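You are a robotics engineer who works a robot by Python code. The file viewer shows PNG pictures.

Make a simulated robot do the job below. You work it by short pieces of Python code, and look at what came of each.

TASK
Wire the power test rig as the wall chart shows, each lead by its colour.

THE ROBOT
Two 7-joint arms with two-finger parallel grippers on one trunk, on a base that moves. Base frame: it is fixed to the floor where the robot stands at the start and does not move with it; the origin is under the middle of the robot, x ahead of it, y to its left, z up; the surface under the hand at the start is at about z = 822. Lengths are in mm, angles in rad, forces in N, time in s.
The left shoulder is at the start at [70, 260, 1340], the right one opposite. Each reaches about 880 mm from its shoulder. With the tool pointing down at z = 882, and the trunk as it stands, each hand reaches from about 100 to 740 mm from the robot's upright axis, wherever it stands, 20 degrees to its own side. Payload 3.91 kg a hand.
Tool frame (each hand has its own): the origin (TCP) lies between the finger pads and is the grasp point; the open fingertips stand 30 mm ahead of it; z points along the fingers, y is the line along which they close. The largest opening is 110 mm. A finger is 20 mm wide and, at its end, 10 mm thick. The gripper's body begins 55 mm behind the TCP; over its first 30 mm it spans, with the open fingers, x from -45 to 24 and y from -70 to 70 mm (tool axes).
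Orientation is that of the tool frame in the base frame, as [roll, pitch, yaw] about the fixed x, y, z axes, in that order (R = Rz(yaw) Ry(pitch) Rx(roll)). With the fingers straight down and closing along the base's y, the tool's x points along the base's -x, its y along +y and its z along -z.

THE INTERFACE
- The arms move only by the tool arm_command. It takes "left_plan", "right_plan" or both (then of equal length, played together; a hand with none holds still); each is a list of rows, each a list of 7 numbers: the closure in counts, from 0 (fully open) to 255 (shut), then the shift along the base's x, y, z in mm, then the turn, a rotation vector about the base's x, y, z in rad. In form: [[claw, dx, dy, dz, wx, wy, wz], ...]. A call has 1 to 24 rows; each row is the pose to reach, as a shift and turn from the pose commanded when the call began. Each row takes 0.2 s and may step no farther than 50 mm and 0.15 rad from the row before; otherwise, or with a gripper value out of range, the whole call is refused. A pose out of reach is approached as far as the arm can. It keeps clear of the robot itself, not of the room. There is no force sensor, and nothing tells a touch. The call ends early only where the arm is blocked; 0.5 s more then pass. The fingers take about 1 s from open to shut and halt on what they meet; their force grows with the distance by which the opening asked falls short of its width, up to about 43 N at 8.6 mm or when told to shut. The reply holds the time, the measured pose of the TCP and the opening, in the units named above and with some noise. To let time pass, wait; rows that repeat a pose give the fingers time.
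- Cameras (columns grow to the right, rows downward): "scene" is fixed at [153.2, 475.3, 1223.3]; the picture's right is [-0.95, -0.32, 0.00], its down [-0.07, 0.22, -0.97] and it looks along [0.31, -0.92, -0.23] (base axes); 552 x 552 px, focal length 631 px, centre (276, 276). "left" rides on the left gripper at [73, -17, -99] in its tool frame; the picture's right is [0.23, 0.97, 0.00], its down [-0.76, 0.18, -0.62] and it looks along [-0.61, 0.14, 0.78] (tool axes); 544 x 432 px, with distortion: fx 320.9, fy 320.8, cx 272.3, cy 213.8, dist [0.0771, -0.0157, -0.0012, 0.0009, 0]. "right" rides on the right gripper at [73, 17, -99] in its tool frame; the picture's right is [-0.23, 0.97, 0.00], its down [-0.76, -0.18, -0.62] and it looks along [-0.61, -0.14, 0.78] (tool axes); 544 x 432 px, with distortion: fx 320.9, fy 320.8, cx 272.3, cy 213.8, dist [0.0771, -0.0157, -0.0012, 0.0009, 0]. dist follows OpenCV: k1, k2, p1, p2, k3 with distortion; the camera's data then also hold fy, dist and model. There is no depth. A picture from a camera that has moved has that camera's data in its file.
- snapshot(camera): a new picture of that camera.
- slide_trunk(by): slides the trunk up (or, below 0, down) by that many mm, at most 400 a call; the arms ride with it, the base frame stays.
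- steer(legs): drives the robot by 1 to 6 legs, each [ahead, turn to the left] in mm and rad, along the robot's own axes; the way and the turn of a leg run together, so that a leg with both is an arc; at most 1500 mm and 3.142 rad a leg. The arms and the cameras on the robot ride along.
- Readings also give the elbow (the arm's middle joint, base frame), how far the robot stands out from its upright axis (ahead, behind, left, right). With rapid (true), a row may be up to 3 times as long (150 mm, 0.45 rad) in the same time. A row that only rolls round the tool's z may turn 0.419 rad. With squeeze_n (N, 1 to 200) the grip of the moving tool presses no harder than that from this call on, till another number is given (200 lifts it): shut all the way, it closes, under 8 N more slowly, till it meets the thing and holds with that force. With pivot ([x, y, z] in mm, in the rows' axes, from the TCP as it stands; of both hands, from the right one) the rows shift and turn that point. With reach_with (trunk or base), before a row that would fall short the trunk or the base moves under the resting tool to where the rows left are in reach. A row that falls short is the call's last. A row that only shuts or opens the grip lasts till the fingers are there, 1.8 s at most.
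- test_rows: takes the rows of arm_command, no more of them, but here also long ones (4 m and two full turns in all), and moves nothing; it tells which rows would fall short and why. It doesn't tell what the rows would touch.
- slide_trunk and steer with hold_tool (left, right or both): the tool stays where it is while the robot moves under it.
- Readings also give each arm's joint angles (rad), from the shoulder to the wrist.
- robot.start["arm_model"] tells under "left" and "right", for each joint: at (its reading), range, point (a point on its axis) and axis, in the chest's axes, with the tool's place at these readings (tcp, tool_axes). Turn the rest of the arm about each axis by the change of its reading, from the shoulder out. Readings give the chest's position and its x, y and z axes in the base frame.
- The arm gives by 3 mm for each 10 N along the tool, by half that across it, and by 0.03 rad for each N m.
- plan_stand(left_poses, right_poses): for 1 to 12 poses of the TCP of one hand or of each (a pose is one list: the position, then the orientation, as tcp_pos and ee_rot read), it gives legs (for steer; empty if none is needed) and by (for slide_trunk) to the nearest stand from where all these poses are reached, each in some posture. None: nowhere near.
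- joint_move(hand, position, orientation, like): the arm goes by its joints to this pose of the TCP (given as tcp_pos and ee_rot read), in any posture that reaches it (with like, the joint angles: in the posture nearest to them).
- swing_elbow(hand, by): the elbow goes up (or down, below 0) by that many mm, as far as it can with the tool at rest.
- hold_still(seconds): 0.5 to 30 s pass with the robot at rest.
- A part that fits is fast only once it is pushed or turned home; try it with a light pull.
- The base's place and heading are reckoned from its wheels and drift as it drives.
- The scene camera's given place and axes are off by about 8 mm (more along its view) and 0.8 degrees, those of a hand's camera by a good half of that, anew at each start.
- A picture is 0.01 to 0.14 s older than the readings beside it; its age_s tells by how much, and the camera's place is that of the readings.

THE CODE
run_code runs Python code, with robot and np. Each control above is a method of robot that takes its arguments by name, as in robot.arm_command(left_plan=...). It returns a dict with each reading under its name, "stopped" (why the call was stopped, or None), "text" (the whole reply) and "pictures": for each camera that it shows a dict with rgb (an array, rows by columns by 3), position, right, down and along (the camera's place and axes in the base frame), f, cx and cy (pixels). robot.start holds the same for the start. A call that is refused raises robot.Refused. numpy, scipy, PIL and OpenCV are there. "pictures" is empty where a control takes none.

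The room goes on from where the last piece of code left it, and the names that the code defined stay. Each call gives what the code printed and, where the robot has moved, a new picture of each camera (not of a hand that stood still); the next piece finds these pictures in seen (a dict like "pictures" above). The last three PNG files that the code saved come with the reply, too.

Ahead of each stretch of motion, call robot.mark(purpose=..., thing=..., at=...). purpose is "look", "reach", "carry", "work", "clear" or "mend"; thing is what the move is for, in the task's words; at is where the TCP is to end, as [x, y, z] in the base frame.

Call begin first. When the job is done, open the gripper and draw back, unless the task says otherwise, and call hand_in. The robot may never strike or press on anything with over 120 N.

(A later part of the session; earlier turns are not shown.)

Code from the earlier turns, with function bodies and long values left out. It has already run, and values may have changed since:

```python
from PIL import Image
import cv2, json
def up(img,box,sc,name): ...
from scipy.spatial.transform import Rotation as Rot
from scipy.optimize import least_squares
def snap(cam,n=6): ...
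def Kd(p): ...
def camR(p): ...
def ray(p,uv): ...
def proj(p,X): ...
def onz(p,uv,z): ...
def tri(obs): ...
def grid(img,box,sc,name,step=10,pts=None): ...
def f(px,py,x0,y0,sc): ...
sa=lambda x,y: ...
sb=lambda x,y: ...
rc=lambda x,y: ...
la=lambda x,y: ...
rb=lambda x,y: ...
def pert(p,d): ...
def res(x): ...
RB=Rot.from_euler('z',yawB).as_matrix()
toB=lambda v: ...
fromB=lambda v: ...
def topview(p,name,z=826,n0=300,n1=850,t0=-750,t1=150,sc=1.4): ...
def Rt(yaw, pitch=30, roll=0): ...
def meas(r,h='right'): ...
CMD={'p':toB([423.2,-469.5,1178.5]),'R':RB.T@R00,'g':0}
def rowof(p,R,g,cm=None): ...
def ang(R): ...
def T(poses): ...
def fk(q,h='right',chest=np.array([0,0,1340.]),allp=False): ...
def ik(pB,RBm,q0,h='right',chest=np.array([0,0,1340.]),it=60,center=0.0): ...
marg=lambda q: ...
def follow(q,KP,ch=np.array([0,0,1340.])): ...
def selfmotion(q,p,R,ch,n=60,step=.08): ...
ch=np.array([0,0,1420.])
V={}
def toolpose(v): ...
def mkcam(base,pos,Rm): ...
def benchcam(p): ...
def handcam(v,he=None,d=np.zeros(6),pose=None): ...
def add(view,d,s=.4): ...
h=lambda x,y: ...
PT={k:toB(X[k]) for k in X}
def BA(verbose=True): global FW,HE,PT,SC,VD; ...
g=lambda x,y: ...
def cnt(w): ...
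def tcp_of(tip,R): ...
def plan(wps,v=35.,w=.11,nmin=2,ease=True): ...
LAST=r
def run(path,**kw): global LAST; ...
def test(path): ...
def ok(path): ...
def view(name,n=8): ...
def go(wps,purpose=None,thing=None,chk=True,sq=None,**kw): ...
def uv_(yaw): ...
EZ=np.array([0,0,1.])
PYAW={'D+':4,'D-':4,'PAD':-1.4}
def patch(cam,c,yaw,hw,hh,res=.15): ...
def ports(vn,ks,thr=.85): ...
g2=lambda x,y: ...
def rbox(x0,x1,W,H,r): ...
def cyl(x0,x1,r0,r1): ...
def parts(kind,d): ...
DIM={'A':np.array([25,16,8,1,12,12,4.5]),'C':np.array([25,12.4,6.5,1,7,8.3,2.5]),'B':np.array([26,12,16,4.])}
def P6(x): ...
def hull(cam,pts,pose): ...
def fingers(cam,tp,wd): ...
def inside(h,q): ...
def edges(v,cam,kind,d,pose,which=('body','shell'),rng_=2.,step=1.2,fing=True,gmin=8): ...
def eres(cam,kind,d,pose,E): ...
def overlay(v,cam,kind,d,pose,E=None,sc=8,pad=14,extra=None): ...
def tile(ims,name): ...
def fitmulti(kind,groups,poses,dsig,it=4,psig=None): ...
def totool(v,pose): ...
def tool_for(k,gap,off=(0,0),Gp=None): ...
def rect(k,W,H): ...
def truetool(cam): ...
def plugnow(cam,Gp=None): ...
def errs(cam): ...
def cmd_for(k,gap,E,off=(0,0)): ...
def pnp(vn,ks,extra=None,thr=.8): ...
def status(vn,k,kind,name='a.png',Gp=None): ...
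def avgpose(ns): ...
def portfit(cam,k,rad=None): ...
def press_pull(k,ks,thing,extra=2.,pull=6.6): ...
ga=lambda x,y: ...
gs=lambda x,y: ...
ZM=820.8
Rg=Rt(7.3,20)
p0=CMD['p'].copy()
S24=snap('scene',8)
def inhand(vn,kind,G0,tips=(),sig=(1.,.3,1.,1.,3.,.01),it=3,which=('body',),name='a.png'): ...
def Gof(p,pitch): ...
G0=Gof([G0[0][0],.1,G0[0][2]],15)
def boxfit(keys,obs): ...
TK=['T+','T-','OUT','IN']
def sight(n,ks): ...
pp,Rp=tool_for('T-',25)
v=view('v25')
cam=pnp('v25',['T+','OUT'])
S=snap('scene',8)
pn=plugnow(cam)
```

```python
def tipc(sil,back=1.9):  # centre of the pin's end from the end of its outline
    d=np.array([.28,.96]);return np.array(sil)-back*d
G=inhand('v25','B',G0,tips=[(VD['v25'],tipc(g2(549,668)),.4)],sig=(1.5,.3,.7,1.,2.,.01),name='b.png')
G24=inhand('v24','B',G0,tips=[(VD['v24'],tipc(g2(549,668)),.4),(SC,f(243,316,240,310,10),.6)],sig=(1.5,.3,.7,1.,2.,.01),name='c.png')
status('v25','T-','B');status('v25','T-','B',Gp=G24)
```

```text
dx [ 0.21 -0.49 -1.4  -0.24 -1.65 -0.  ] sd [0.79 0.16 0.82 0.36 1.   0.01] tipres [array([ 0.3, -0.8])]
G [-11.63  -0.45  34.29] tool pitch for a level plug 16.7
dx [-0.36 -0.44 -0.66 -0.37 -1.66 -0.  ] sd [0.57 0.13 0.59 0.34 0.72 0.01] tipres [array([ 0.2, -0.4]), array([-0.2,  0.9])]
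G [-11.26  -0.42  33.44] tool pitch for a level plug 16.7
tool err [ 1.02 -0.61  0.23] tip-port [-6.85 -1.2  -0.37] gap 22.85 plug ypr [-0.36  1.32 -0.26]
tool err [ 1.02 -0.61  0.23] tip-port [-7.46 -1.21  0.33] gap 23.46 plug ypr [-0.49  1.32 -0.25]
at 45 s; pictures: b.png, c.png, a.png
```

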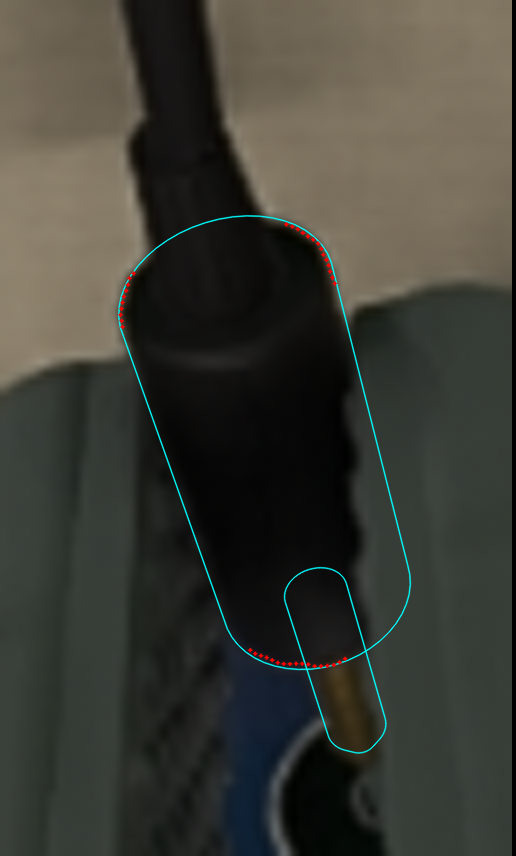

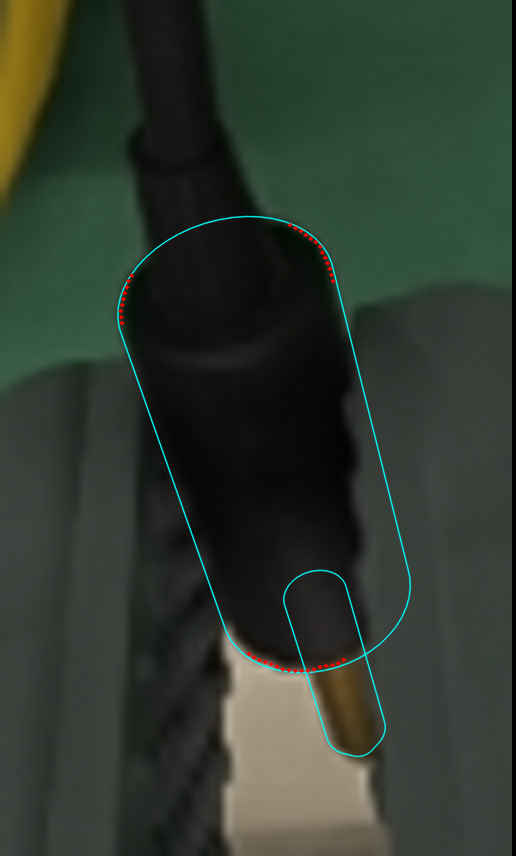

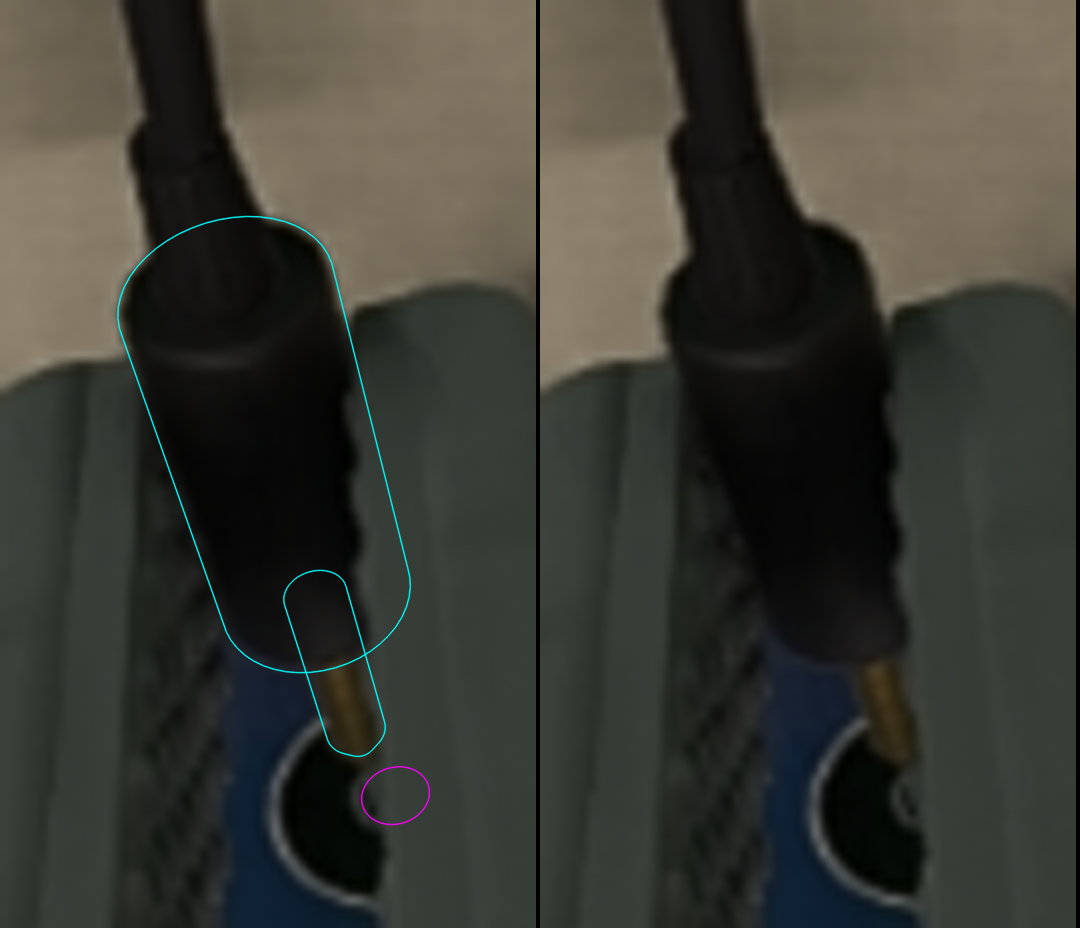

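```python
DIM['B']=np.array([25.7,11.8,16.5,4.])
G=Gof([-11.25,-.1,33.4],16.4)
E=errs(VD['v25']);E=(E[0]*[.5,.8,.5],np.eye(3))
pp,Rp=cmd_for('T-',18.8,E)
go([(pp,Rp,0)],'carry','black plug',v=4)
v=view('v26');cam=pnp('v26',['T+','OUT']);status('v26','T-','B')
```

```text
t 45.5 tcp [ 662.72 -193.58  886.4 ] err [ 0.14  0.04 -0.9 ] ang [ 0.62 16.33 -0.14] w 10.5 q [ 0.29  0.28  0.2   1.32 -0.72 -1.32  0.84]
pnp [ 0.14  0.28  1.15 -0.02 -0.03  0.01] [ 0.1  0.  -0.1  0.1]
tool err [ 0.9   0.05 -0.09] tip-port [-1.92  0.39 -0.23] gap 18.42 plug ypr [-0.04 -0.04 -0.23]
at 45 s; pictures: scene, right, a.png
```

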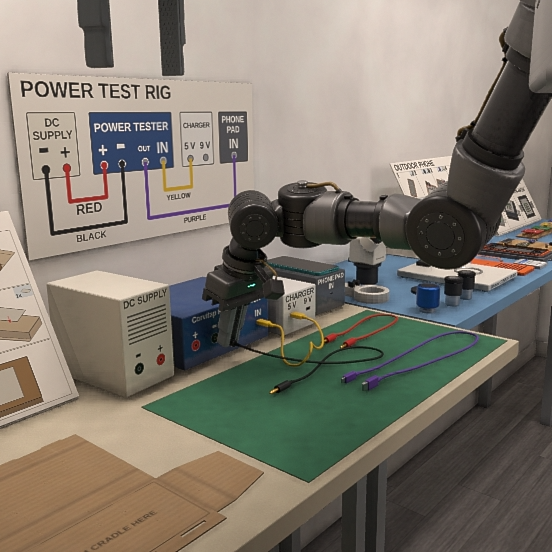

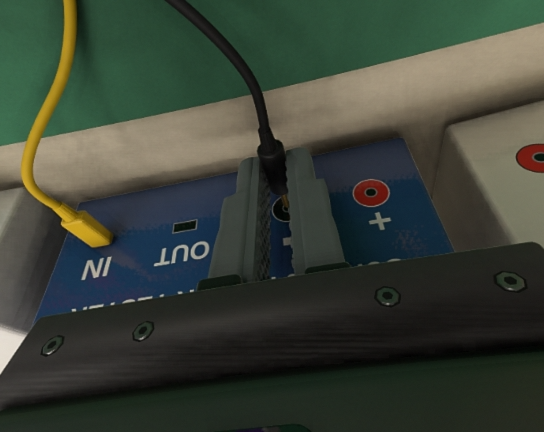

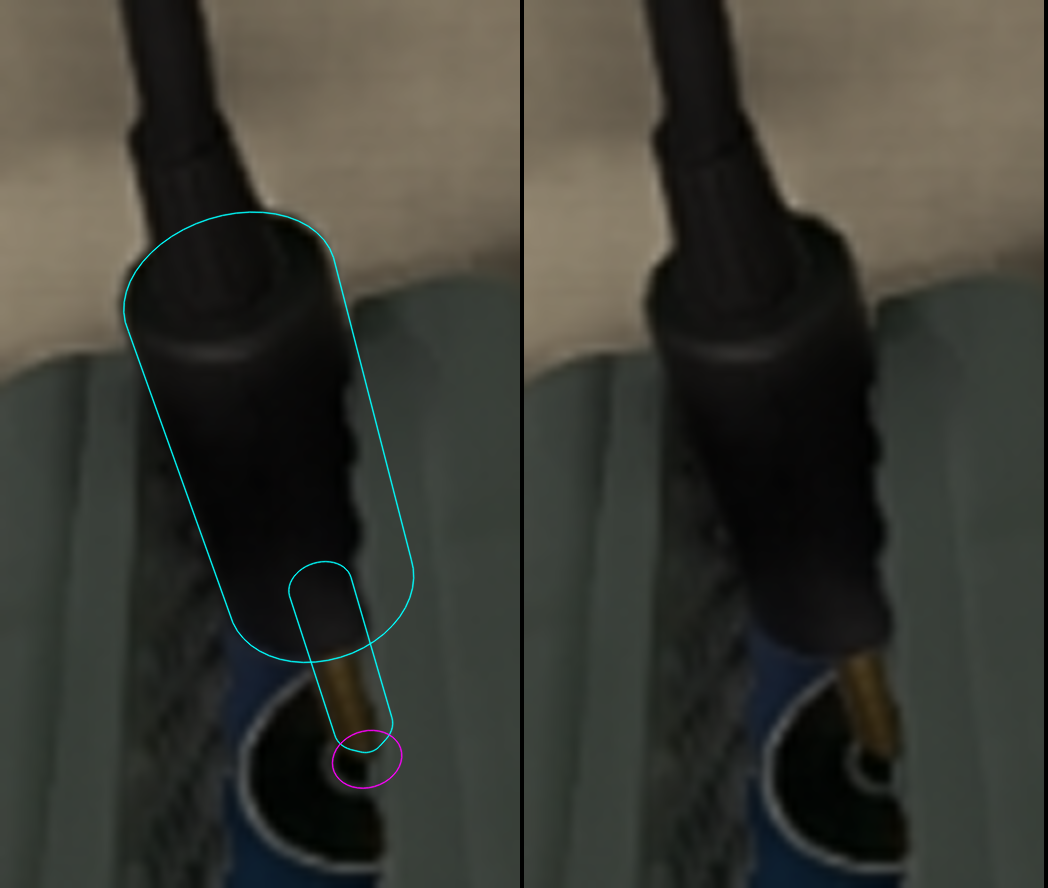

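```python
u,w=uv_(PYAW['T-'])
go([(CMD['p']+u*9-w*.2,CMD['R'],0)],'work','black plug',v=3)
v=view('v27',6);cam=pnp('v27',['T+','OUT']);status('v27','T-','B')
```

```text
t 46.6 tcp [ 673.11 -194.39  885.7 ] err [ 1.53 -0.67 -1.6 ] ang [ 0.72 15.99 -0.2 ] w 10.5 q [ 0.32  0.28  0.18  1.28 -0.71 -1.31  0.83]
pnp [-1.32  0.78  0.41  0.02  0.02 -0.02] [ 0.2 -0.  -0.2 -0. ]
tool err [ 0.82  0.01 -1.13] tip-port [ 6.83  0.19 -1.49] gap 9.67 plug ypr [-0.03 -0.38 -0.16]
at 47 s; pictures: scene, right, a.png
```

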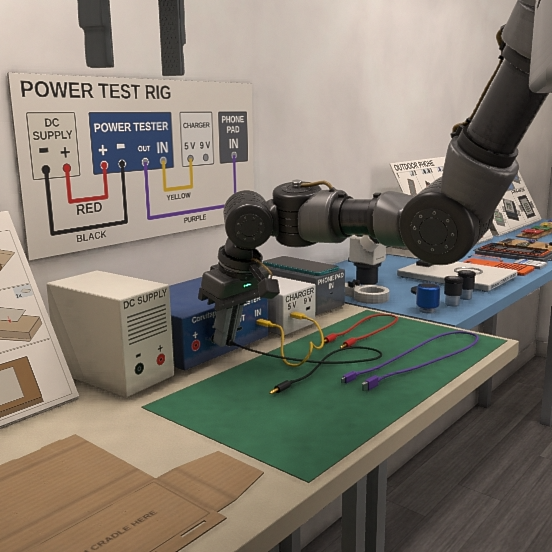

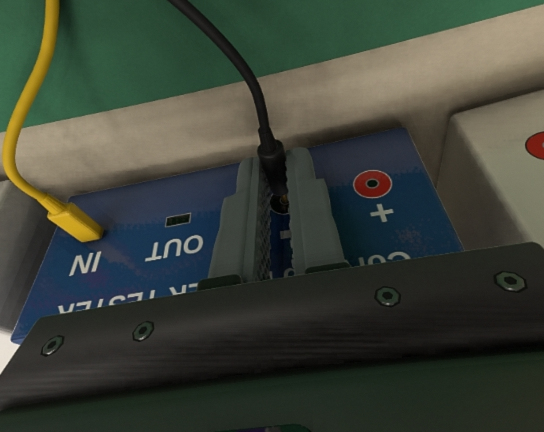

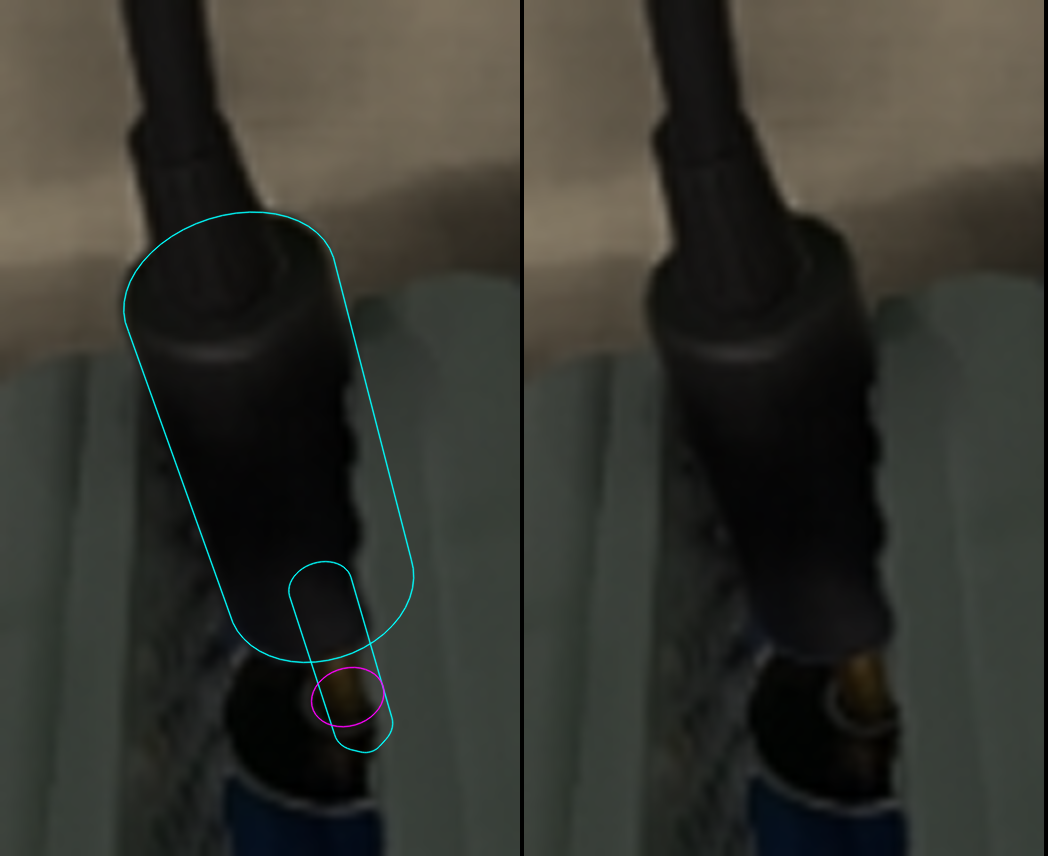

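```python
go([(CMD['p']+u*13+EZ*.3,CMD['R'],0)],'work','black plug',v=3)
v=view('v28',6);cam=pnp('v28',['T+','OUT']);status('v28','T-','B')
```

```text
t 48.1 tcp [ 681.36 -193.55  885.5 ] err [-3.21  0.01 -2.1 ] ang [ 0.56 15.76 -0.36] w 10.5 q [ 0.35  0.3   0.16  1.23 -0.69 -1.29  0.82]
pnp [-0.16 -0.27  0.88  0.01 -0.01 -0.04] [ 0.1  0.1 -0.1  0. ]
tool err [-3.    0.25 -1.13] tip-port [15.88  0.29 -1.34] gap 0.62 plug ypr [-0.15 -0.63 -0.38]
at 48 s; pictures: scene, right, a.png
```

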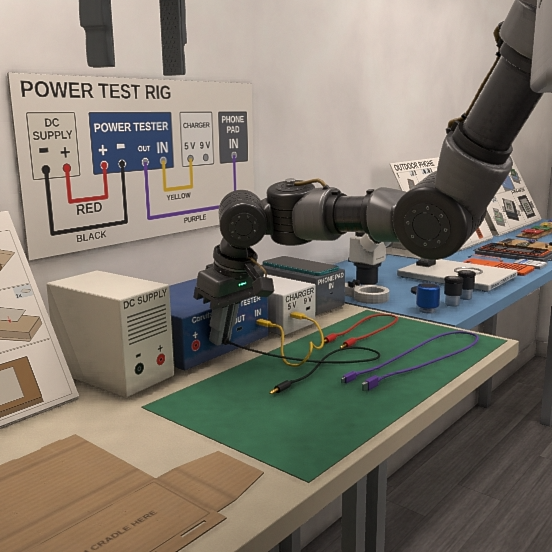

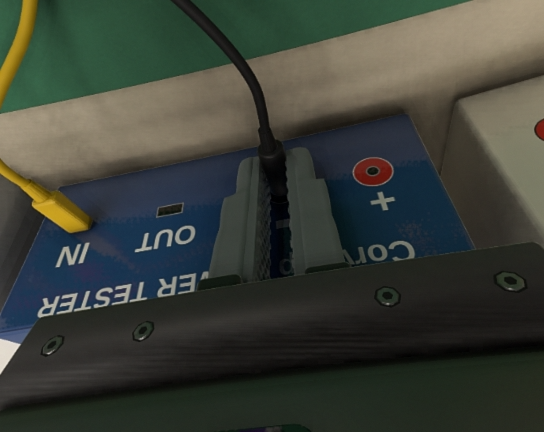

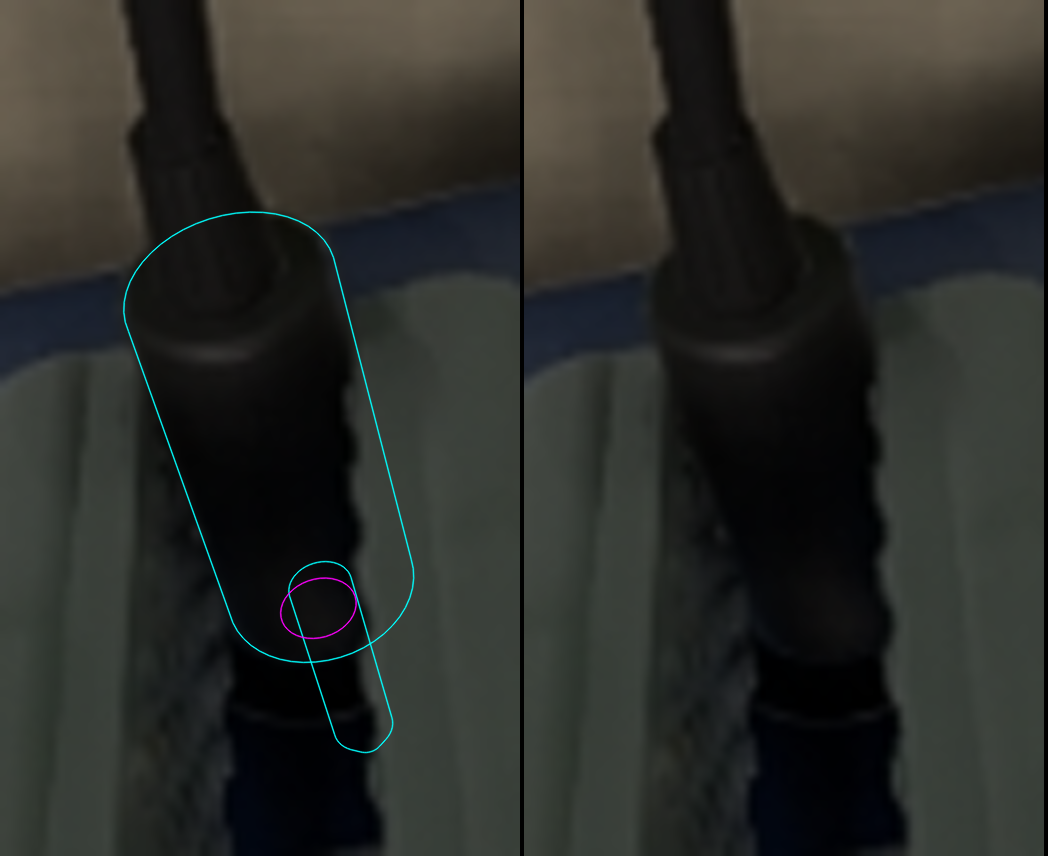

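```python
def press(k,ks,thing,d,kind,vn):
    u,w=uv_(PYAW[k])
    go([(CMD['p']+u*d,CMD['R'],0)],'work',thing,v=2.5,nmin=1)
    view(vn,5);pnp(vn,ks);status(vn,k,kind)
    print([portfit(VD[vn],q)[0].round(2) for q in ks])
print([portfit(VD['v28'],q)[0].round(2) for q in ['T+','OUT']])
press('T-',['T+','OUT'],'black plug',3,'B','v29')
```

```text
[array([372.22, 170.8 ]), array([169.5 , 209.51])]
t 48.7 tcp [ 682.78 -192.79  886.6 ] err [-4.79  0.74 -1.  ] ang [ 0.77 15.7  -0.25] w 10.5 q [ 0.36  0.3   0.16  1.21 -0.69 -1.29  0.81]
pnp [-0.66 -0.43  0.27 -0.08  0.01  0.04] [ 0.  -0.1 -0.1  0.1]
tool err [-4.84  0.11 -1.06] tip-port [17.01  0.32 -1.31] gap -0.51 plug ypr [ 0.05 -0.68 -0.32]
[array([372.34, 169.45]), array([168.3 , 207.93])]
at 49 s; pictures: scene, a.png
```

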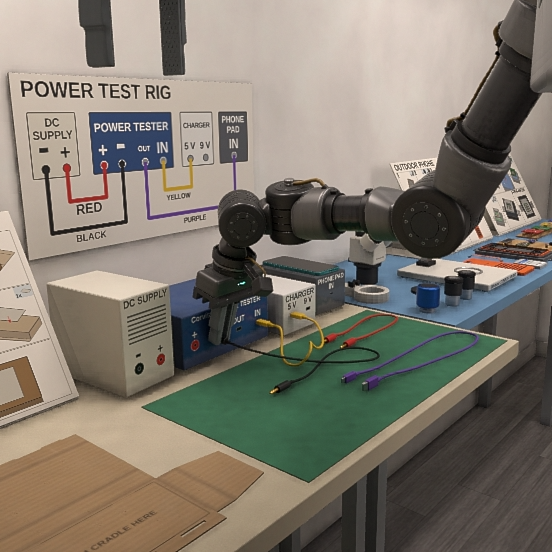

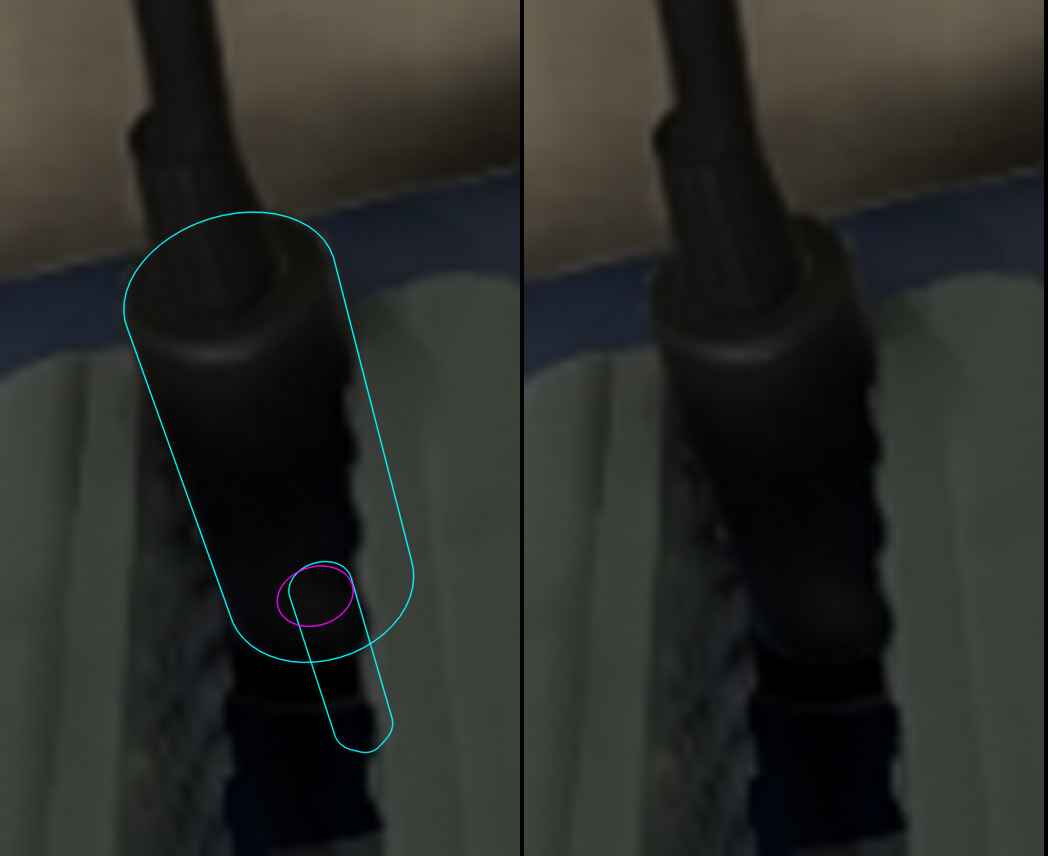

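```python
press_pull('T-',['T+','OUT'],'black plug',extra=2,pull=7.6)
S=snap('scene',8)
topview(mkcam(S,fromB(SC['position']),RB@camR(SC)),'c.png',z=826,n0=420,n1=700,t0=-480,t1=-100,sc=3.2);
```

```text
t 49.5 tcp [ 685.07 -192.33  886.2 ] err [-4.5   1.18 -1.4 ] ang [ 0.68 15.58 -0.14] w 10.5 q [ 0.37  0.3   0.16  1.2  -0.69 -1.29  0.81]
t 50.2 tcp [ 684.72 -192.25  885.8 ] err [ 2.74  1.34 -1.8 ] ang [ 0.66 16.21 -0.03] w 10.5 q [ 0.35  0.3   0.16  1.23 -0.68 -1.28  0.82]
px per mm of advance [[ 0.1 -1.4]
 [-0.9 -1.1]]
press [[ 0.09  0.2 ]
 [-0.14 -0.31]]
pull [[ 0.13  0.23]
 [-0.16  0.03]]
at 50 s; pictures: scene, c.png
```

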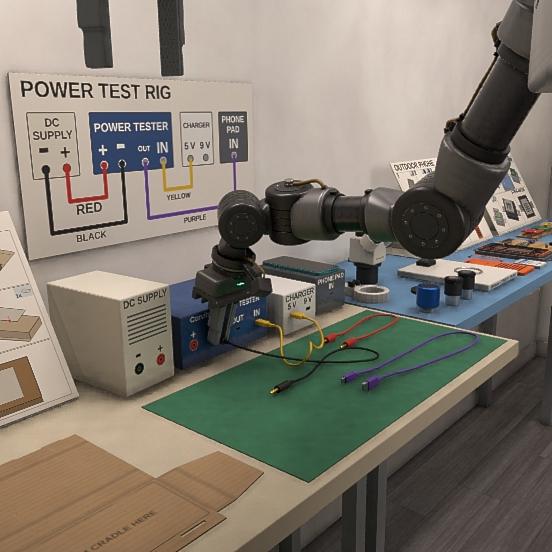

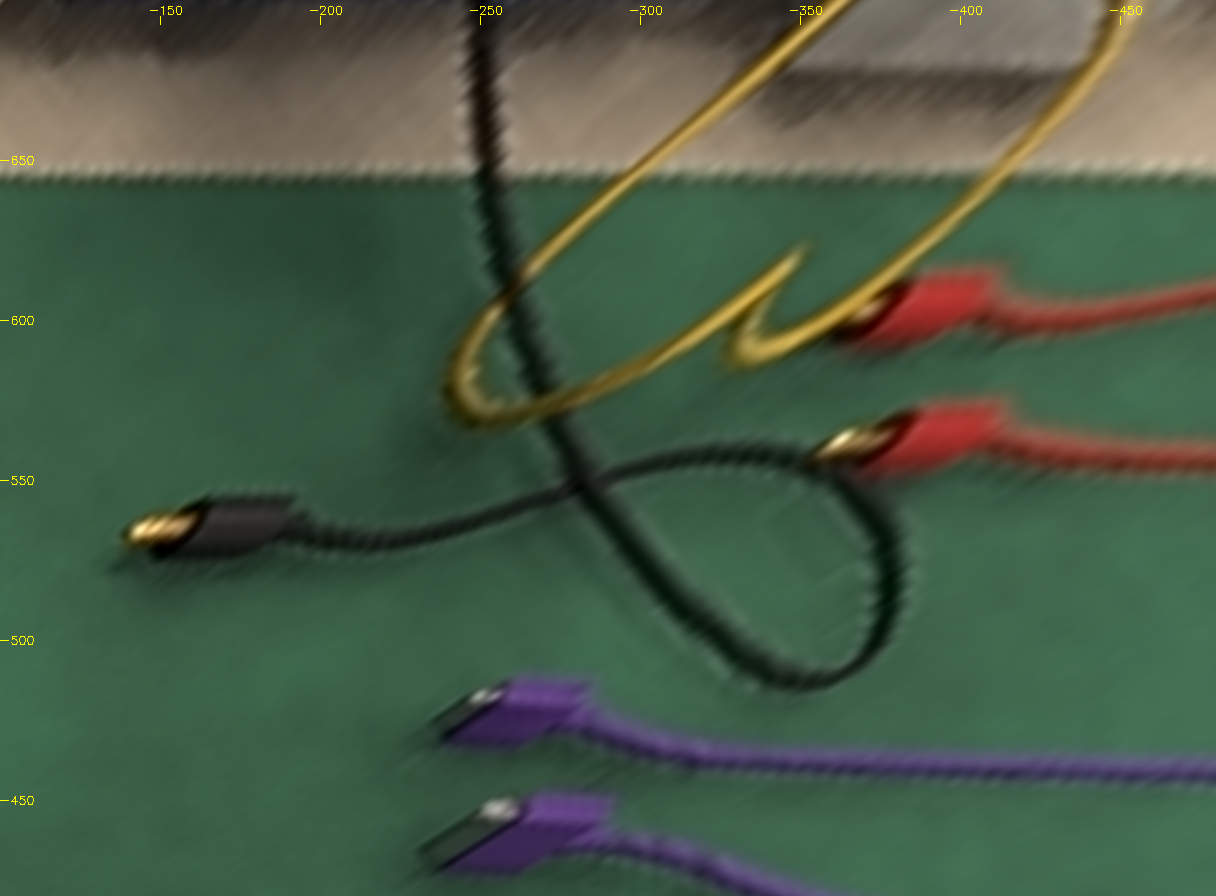

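```python
p0=CMD['p'].copy();R0_=CMD['R'].copy();u,w=uv_(PYAW['T-'])
Rb=Rt(91,29);cb=np.array([534.5,-168,ZM])
wps=[(p0+[-10,1,26],R0_,26),(np.array([610,-188,935.]),Rt(35,22),26),(tcp_of(cb+EZ*50,Rb)+[10,0,0],Rt(80,28),26),(tcp_of(cb+EZ*26,Rb),Rb,26)]
path=plan(wps,v=30);print(len(path))
print(test(path))
```

```text
19
(True, 'every row is in reach')
at 50 s; pictures: scene
```

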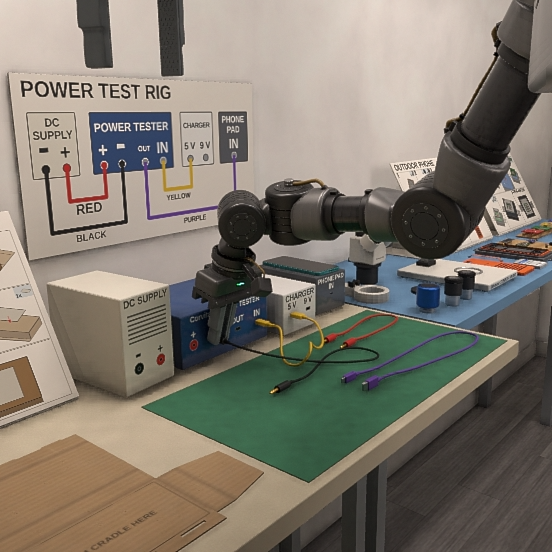

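```python
def release(k,thing,wd=26,fwd=1.5):
    u,w=uv_(PYAW[k]);p0=CMD['p'].copy()
    robot.mark(purpose='clear',thing=thing,at=list(map(float,fromB(p0+[-10,0,26]))))
    run([(p0+u*fwd,CMD['R'],cnt(wd))]*3)
release('T-','black plug')
go(wps,'reach','black plug',v=30)
v=view('v30');cam=handcam(v)
d2,p2,ims=fitmulti('B',[['v30']],[[534.5,-154.5,ZM+5.9,91,0,0]],np.array([.01,.01,.01,.01]),psig=[3,3,.2,5,1,.01],it=5)
print(p2);tile(ims,'b.png')
```

```text
t 50.8 tcp [ 684.31 -192.84  888.1 ] err [0.83 0.74 0.5 ] ang [ 0.68 16.33  0.03] w 26.3 q [ 0.35  0.3   0.17  1.23 -0.68 -1.28  0.82]
t 55.1 tcp [ 535.94 -183.24  872.1 ] err [ 1.19 -0.7  -0.94] ang [91.05 28.82  0.13] w 26.3 q [ 0.56 -0.2   1.55  1.41 -1.16 -1.93 -1.4 ]
[[ 532.23 -155.04  826.65   97.1     0.12   -0.  ]]
at 55 s; pictures: scene, right, b.png
```

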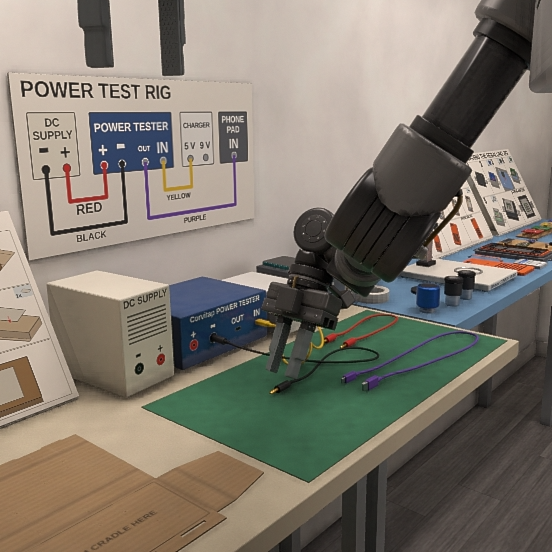

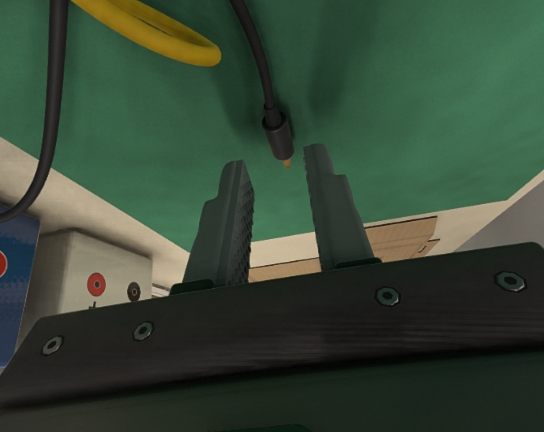

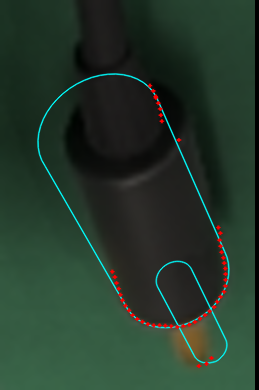

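```python
grid(v['rgb'],(240,80,320,180),10,'a.png',10)
ims=[]
for yw in(78,84):
    d2,p2,im=fitmulti('B',[['v30']],[[533,-155,ZM+5.9,yw,0,0]],np.array([.01,.01,.01,.01]),psig=[3,3,.2,5,1,.01],it=5);print(p2);ims+=im
tile(ims,'b.png');print(LAST['right_elbow'],toB(LAST['right_elbow']))
```

```text
[[ 532.64 -155.3   826.64   85.78   -2.44    0.  ]]
[[ 532.67 -155.01  826.66   85.85    0.73    0.  ]]
[271.5, -214.3, 1102.1] [ 330.54 -101.88 1102.1 ]
at 55 s; pictures: a.png, b.png
```

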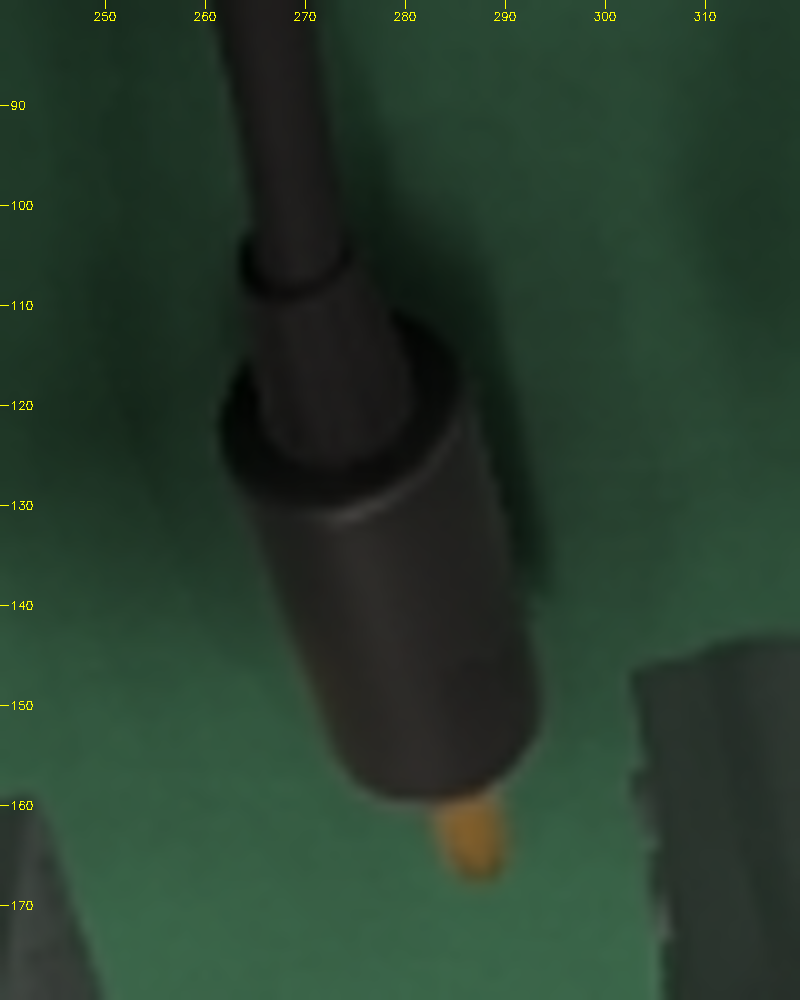

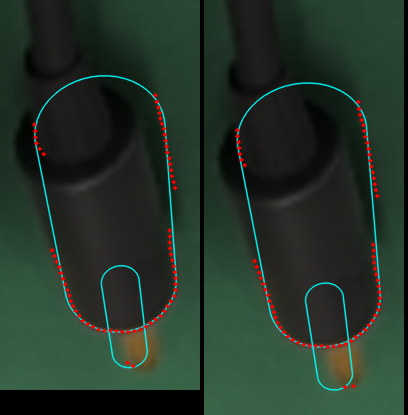

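```python
def banana(cam,rear,tip,z=None):
    z=z or ZM+5.9;a=onz(cam,np.array(rear,float),z);b=onz(cam,np.array(tip,float),z);d=b-a;L=np.linalg.norm(d)
    yw=np.degrees(np.arctan2(d[1],d[0]));fr=a+d*25.7/42.2;print('len',L.round(1),'yaw',yw.round(1),'front',fr);return fr,yw
fr,yw=banana(cam,(273.6,120.7),(287.2,165.8));print(onz(cam,np.array([269,105.5]),ZM+5.9))
tile([overlay(v,cam,'B',DIM['B'],P6([*fr,yw,0,0]))],'a.png')
```

```text
len 40.8 yaw 90.9 front [ 532.66 -154.73  826.7 ]
[ 533.24 -189.75  826.7 ]
at 55 s; pictures: a.png
```

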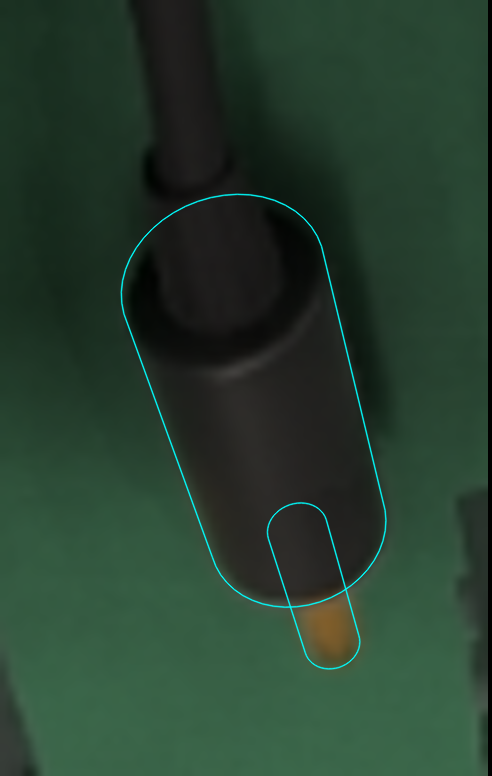

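```python
DIM['B']=np.array([25.3,11.8,16.2,4.])
def grasp(fr,yw,back,zt,pitch,thing,n0,n1,wd=24):
    u,w=uv_(yw);Rg=Rt(yw,pitch);c=np.r_[fr[:2],ZM]-back*u
    go([(tcp_of(c+EZ*(zt+9),Rg),Rg,wd+2),(tcp_of(c+EZ*zt,Rg),Rg,wd)],'reach',thing,v=8)
    view(n0,4)
    run([(CMD['p'],CMD['R'],255)])
    view(n1,6);avgpose([n0,n1])
    Image.fromarray(np.hstack([cv2.resize(V[n]['rgb'][120:220,235:315],None,fx=8,fy=8,interpolation=cv2.INTER_CUBIC) for n in(n0,n1)])).save('b.png')
grasp(fr+[.5,0,0],91,12.5,5.7,29,'black plug','v31','v32')
G0=totool(V['v32'],P6([*fr,91,0,0]));print(G0[0])
```

```text
t 56.3 tcp [ 533.83 -180.84  853.2 ] err [0.2  0.93 0.46] ang [90.99 28.82  0.03] w 24.8 q [ 0.5  -0.17  1.46  1.33 -1.16 -1.83 -1.35]
t 57.1 tcp [ 534.63 -180.96  853.1 ] err [1.   0.81 0.36] ang [90.99 28.82  0.03] w 10.7 q [ 0.5  -0.17  1.47  1.33 -1.16 -1.83 -1.35]
[array([1.19, 0.4 , 0.16]), array([ 1.13,  0.61, -0.39])]
[-10.77   1.68  35.53]
at 57 s; pictures: scene, right, b.png
```

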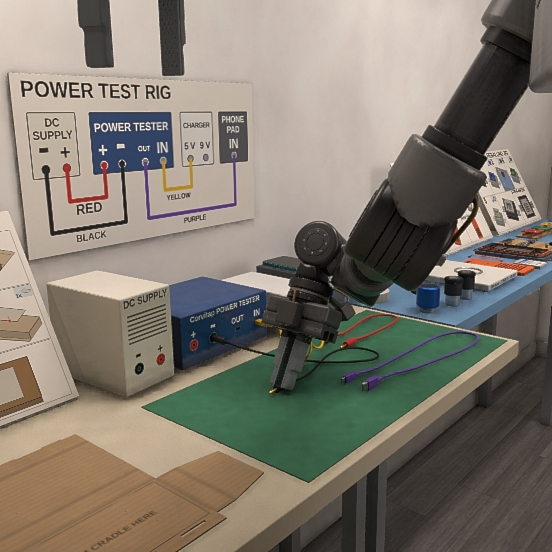

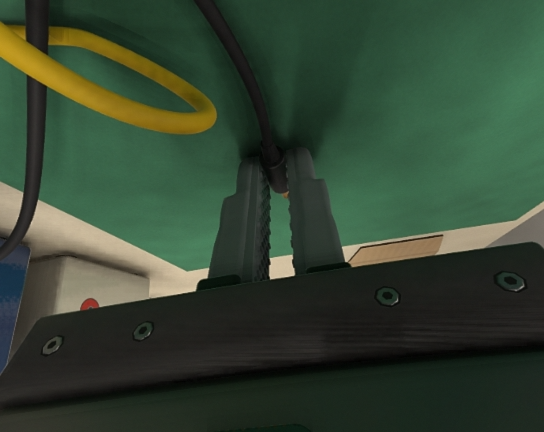

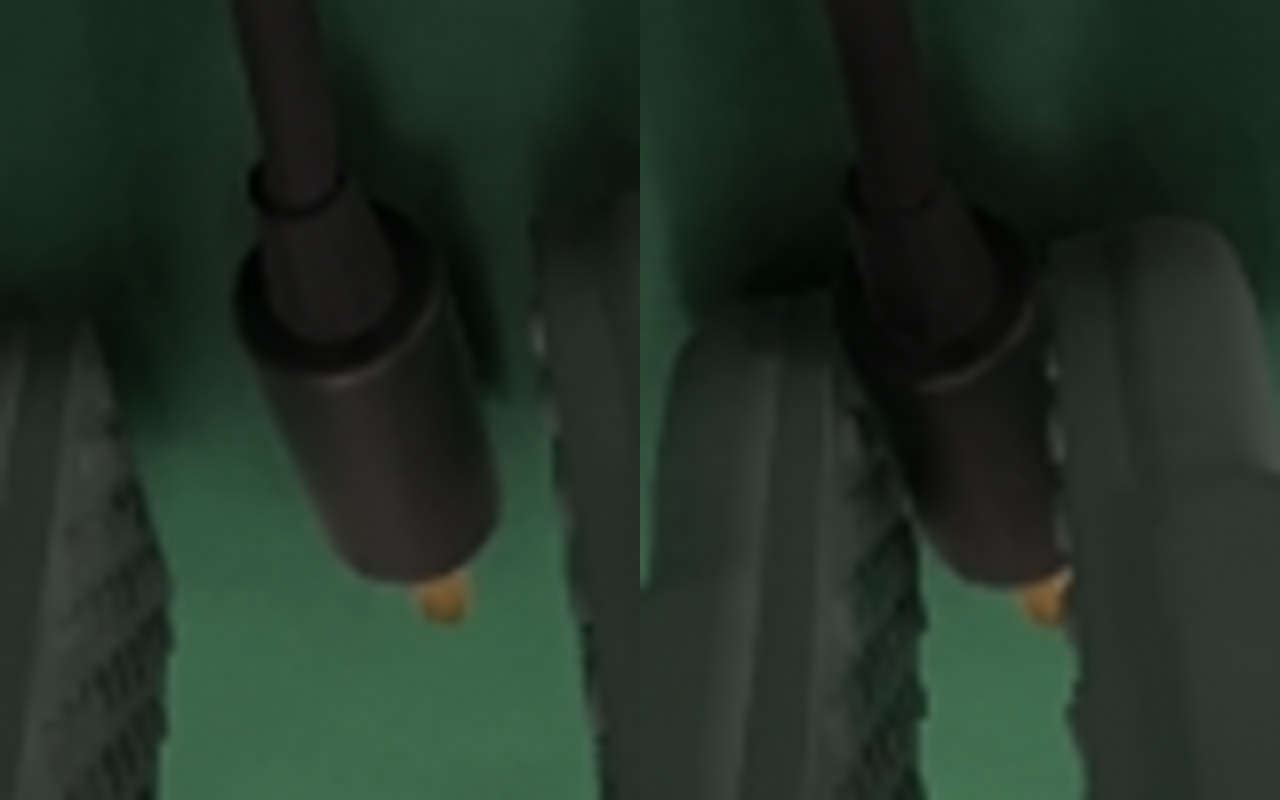

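```python
gb=lambda x,y:f(x-640,y,235,120,8)
def Gbanana(vn,rear,tip,pitch):
    cam=handcam(V[vn]);a=onz(cam,np.array(rear),ZM+5.9);b=onz(cam,np.array(tip),ZM+5.9);d=b-a
    fr=a+d*25.3/41.5;tp,tR=V[vn]['tp'];g=tR.T@(fr-tp);print('len',np.linalg.norm(d).round(1),'G',g,'dir',tR.T@d/np.linalg.norm(d))
    return Gof([g[0],np.clip(g[1],-.2,.2),g[2]],ang(tR)[1])
G=Gbanana('v32',gb(935,295),tipc(gb(1050,627),1.7),29)
PYAW['D+']=PYAW['D-']=4.6
pp,Rp=tool_for('D-',26);p0=CMD['p'].copy()
go([(p0+[0,10,28],CMD['R'],0),(np.array([545,-95,905.]),Rt(60,29),0),(np.array([595,-42,895.]),Rt(15,29),0),(pp+[-12,-1,0],Rp,0),(pp,Rp,0)],'carry','black plug',v=25)
v=view('v33');cam=pnp('v33',['D+']);status('v33','D-','B')
```

```text
len 41.1 G [-10.91  -0.41  35.6 ] dir [-0.88 -0.01  0.48]
Traceback (most recent call last):
  File "code63", line 10, in <module>
    go([(p0+[0,10,28],CMD['R'],0),(np.array([545,-95,905.]),Rt(60,29),0),(np.array([595,-42,895.]),Rt(15,29),0),(pp+[-12,-1,0],Rp,0),(pp,Rp,0)],'carry','black plug',v=25)
    ~~^^^^^^^^^^^^^^^^^^^^^^^^^^^^^^^^^^^^^^^^^^^^^^^^^^^^^^^^^^^^^^^^^^^^^^^^^^^^^^^^^^^^^^^^^^^^^^^^^^^^^^^^^^^^^^^^^^^^^^^^^^^^^^^^^^^^^^^^^^^^^^^^^^^^^^^^^^^^^^^^^^^^
  File "code19", line 42, in go
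    if chk: ok(path)
            ~~^^^^^^
  File "code19", line 37, in ok
    if t.strip()!='every row is in reach': raise Exception(t)
                                           ^^^^^^^^^^^^^^^^^^
Exception: right hand would fall short: row 5, 6, 7, 8, 9, 10, 11, 12, 13, 14, 15, 16, 17, 18, 19 (row 5: the arm would meet the robot's body; short by 7.0 mm and 0.052 rad; another posture of the arm reaches the last pose; with reach_with the robot looks for a place from which the rows are in reach)
at 57 s; pictures: scene
```

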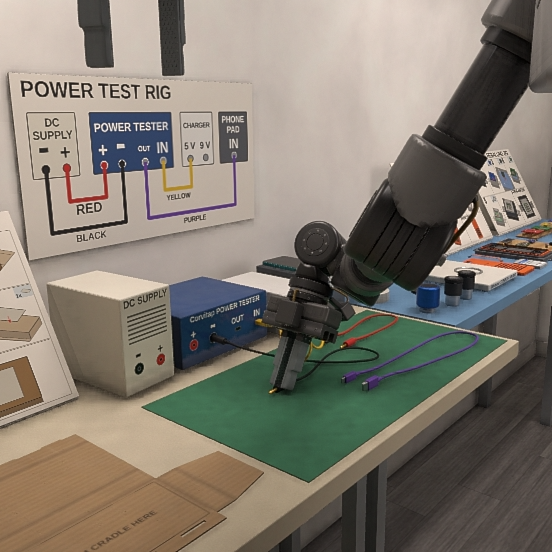

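```python
cands=[[(p0+[2,3,26],Rt(85,29),0),(np.array([565,-160,905.]),Rt(45,29),0),(np.array([595,-85,897.]),Rt(12,29),0),(pp+[-14,-5,1],Rp,0),(pp,Rp,0)],
[(p0+[2,0,26],Rt(85,29),0),(np.array([570,-175,905.]),Rt(35,29),0),(np.array([595,-110,897.]),Rt(6,29),0),(pp+[-14,-6,1],Rp,0),(pp,Rp,0)]]
for c in cands: print(test(plan(c,v=25)))
```

```text
Traceback (most recent call last):
  File "code64", line 4, in <module>
    for c in cands: print(test(plan(c,v=25)))
                          ~~~~^^^^^^^^^^^^^^
  File "code19", line 33, in test
    t=robot.test_rows(right_plan=[rowof(*x) for x in c]);return t['every row is in reach'] if isinstance(t['every row is in reach'],bool) else True,t['text']
                                                                                                         ~^^^^^^^^^^^^^^^^^^^^^^^^^
KeyError: 'every row is in reach'
at 57 s; pictures: scene
```

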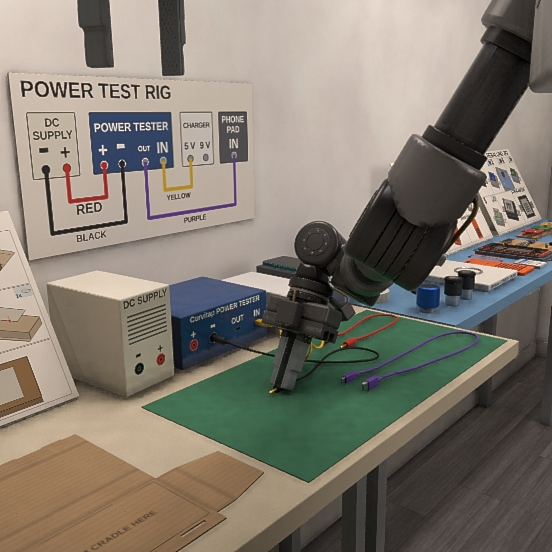

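```python
def test(path):
    k=max(1,int(np.ceil(len(path)/24)));c=path[::-1][::k][::-1]
    return len(c),robot.test_rows(right_plan=[rowof(*x) for x in c])['text']
for c in cands: print(test(plan(c,v=25)))
q=np.array(LAST['right_joint angles'])
sm=selfmotion(q,CMD['p'],CMD['R'],ch,n=90)
for x in sm[::5]: print(x,round(marg(x),2),toB(fk(x,chest=ch,allp=True)[2][3]).round())
```

```text
(17, "right hand would fall short: row 6, 7, 8, 9, 10, 11, 12, 13, 14, 15, 16, 17 (row 6: the arm would meet the robot's body; short by 3.0 mm and 0.052 rad; another posture of the arm reaches the last pose; with reach_with the robot looks for a place from which the rows are in reach)")
(21, "right hand would fall short: row 7, 8, 9, 10, 11, 12, 13, 14, 15, 16, 17, 18, 19, 20, 21 (row 7: the arm would meet the robot's body; short by 5.0 mm and 0.087 rad; another posture of the arm reaches the last pose; with reach_with the robot looks for a place from which the rows are in reach)")
[ 0.51 -0.16  1.49  1.31 -1.22 -1.84 -1.31] 0.17 [ 322. -124. 1090.]
[ 0.49 -0.17  1.45  1.34 -1.1  -1.83 -1.4 ] 0.18 [ 315. -119. 1088.]
[ 0.45 -0.21  1.34  1.41 -0.8  -1.8  -1.62] 0.2 [ 300. -112. 1084.]
[ 0.41 -0.22  1.23  1.45 -0.49 -1.78 -1.83] 0.18 [ 287. -108. 1080.]
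[ 0.37 -0.22  1.11  1.47 -0.17 -1.78 -2.04] 0.18 [ 278. -110. 1076.]
[ 0.35 -0.21  0.99  1.47  0.14 -1.77 -2.25] 0.19 [ 273. -116. 1072.]
[ 0.33 -0.18  0.87  1.45  0.46 -1.78 -2.47] 0.22 [ 274. -126. 1070.]
[ 0.32 -0.14  0.76  1.41  0.77 -1.8  -2.68] 0.21 [ 279. -138. 1069.]
[ 0.33 -0.09  0.66  1.35  1.08 -1.82 -2.9 ] 0.1 [ 290. -152. 1070.]
at 57 s; pictures: scene
```

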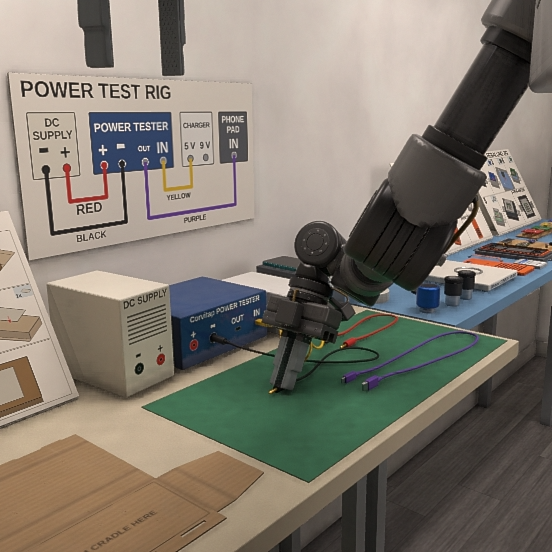

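```python
def cand(a,b,y1=50,y2=10): return [(p0+[3,0,26],Rt(87,29),0),(np.array(a,float),Rt(y1,29),0),(np.array(b,float),Rt(y2,29),0),(pp+[-16,-14,3],Rp,0),(pp,Rp,0)]
for a,b in [((590,-185,905),(615,-150,900)),((595,-200,905),(620,-180,900)),((580,-215,905),(610,-190,900)),((600,-185,925),(620,-150,915)),((605,-170,895),(625,-120,895))]:
    print(a,b,test(plan(cand(a,b),v=25)))
```

```text
(590, -185, 905) (615, -150, 900) (22, 'every row is in reach')
(595, -200, 905) (620, -180, 900) (24, 'every row is in reach')
(580, -215, 905) (610, -190, 900) (24, 'every row is in reach')
(600, -185, 925) (620, -150, 915) (22, 'every row is in reach')
(605, -170, 895) (625, -120, 895) (20, 'every row is in reach')
at 57 s; pictures: scene
```

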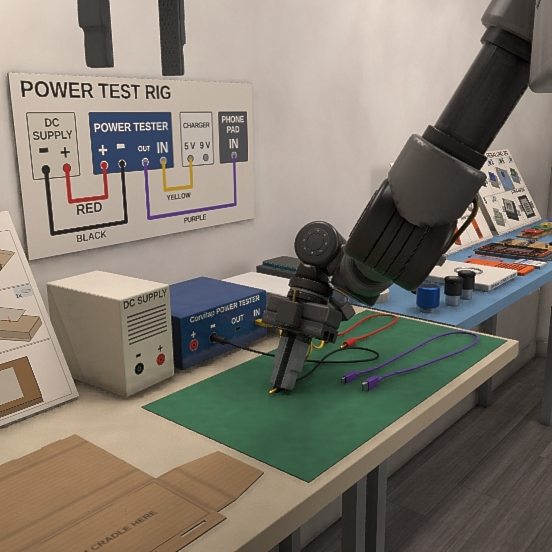

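```python
go(cand((602,-172,900),(622,-122,898)),'carry','black plug',v=25)
v=view('v33');cam=pnp('v33',['D+']);status('v33','D-','B')
```

```text
t 62.0 tcp [641.26 -33.11 883.2 ] err [-0.17  1.52 -1.36] ang [ 4.46 28.99  0.03] w 10.7 q [ 0.25  0.   -0.17  1.39  0.43 -1.14  0.03]
weak D+ 0.5813541412353516
Traceback (most recent call last):
  File "code67", line 3, in <module>
    v=view('v33');cam=pnp('v33',['D+']);status('v33','D-','B')
                      ~~~^^^^^^^^^^^^^^
  File "code29", line 19, in pnp
    s=least_squares(res,np.zeros(6),x_scale=[1,1,1,.003,.003,.003]);VD[vn]=handcam(v,d=s.x);print('pnp',s.x*[1,1,1,57.3,57.3,57.3],(s.fun[:-6]*.25).round(1))
  File "code29", line 18, in res
    c=handcam(v,d=d);return np.r_[np.concatenate([(proj(c,PT[k])-uv)/.25 for k,uv in o.items()]),d/[.6,.6,.6,.002,.002,.002]]
                                  ~~~~~~~~~~~~~~^^^^^^^^^^^^^^^^^^^^^^^^^^^^^^^^^^^^^^^^^^^^^^^^
ValueError: need at least one array to concatenate
at 62 s; pictures: scene, right
```

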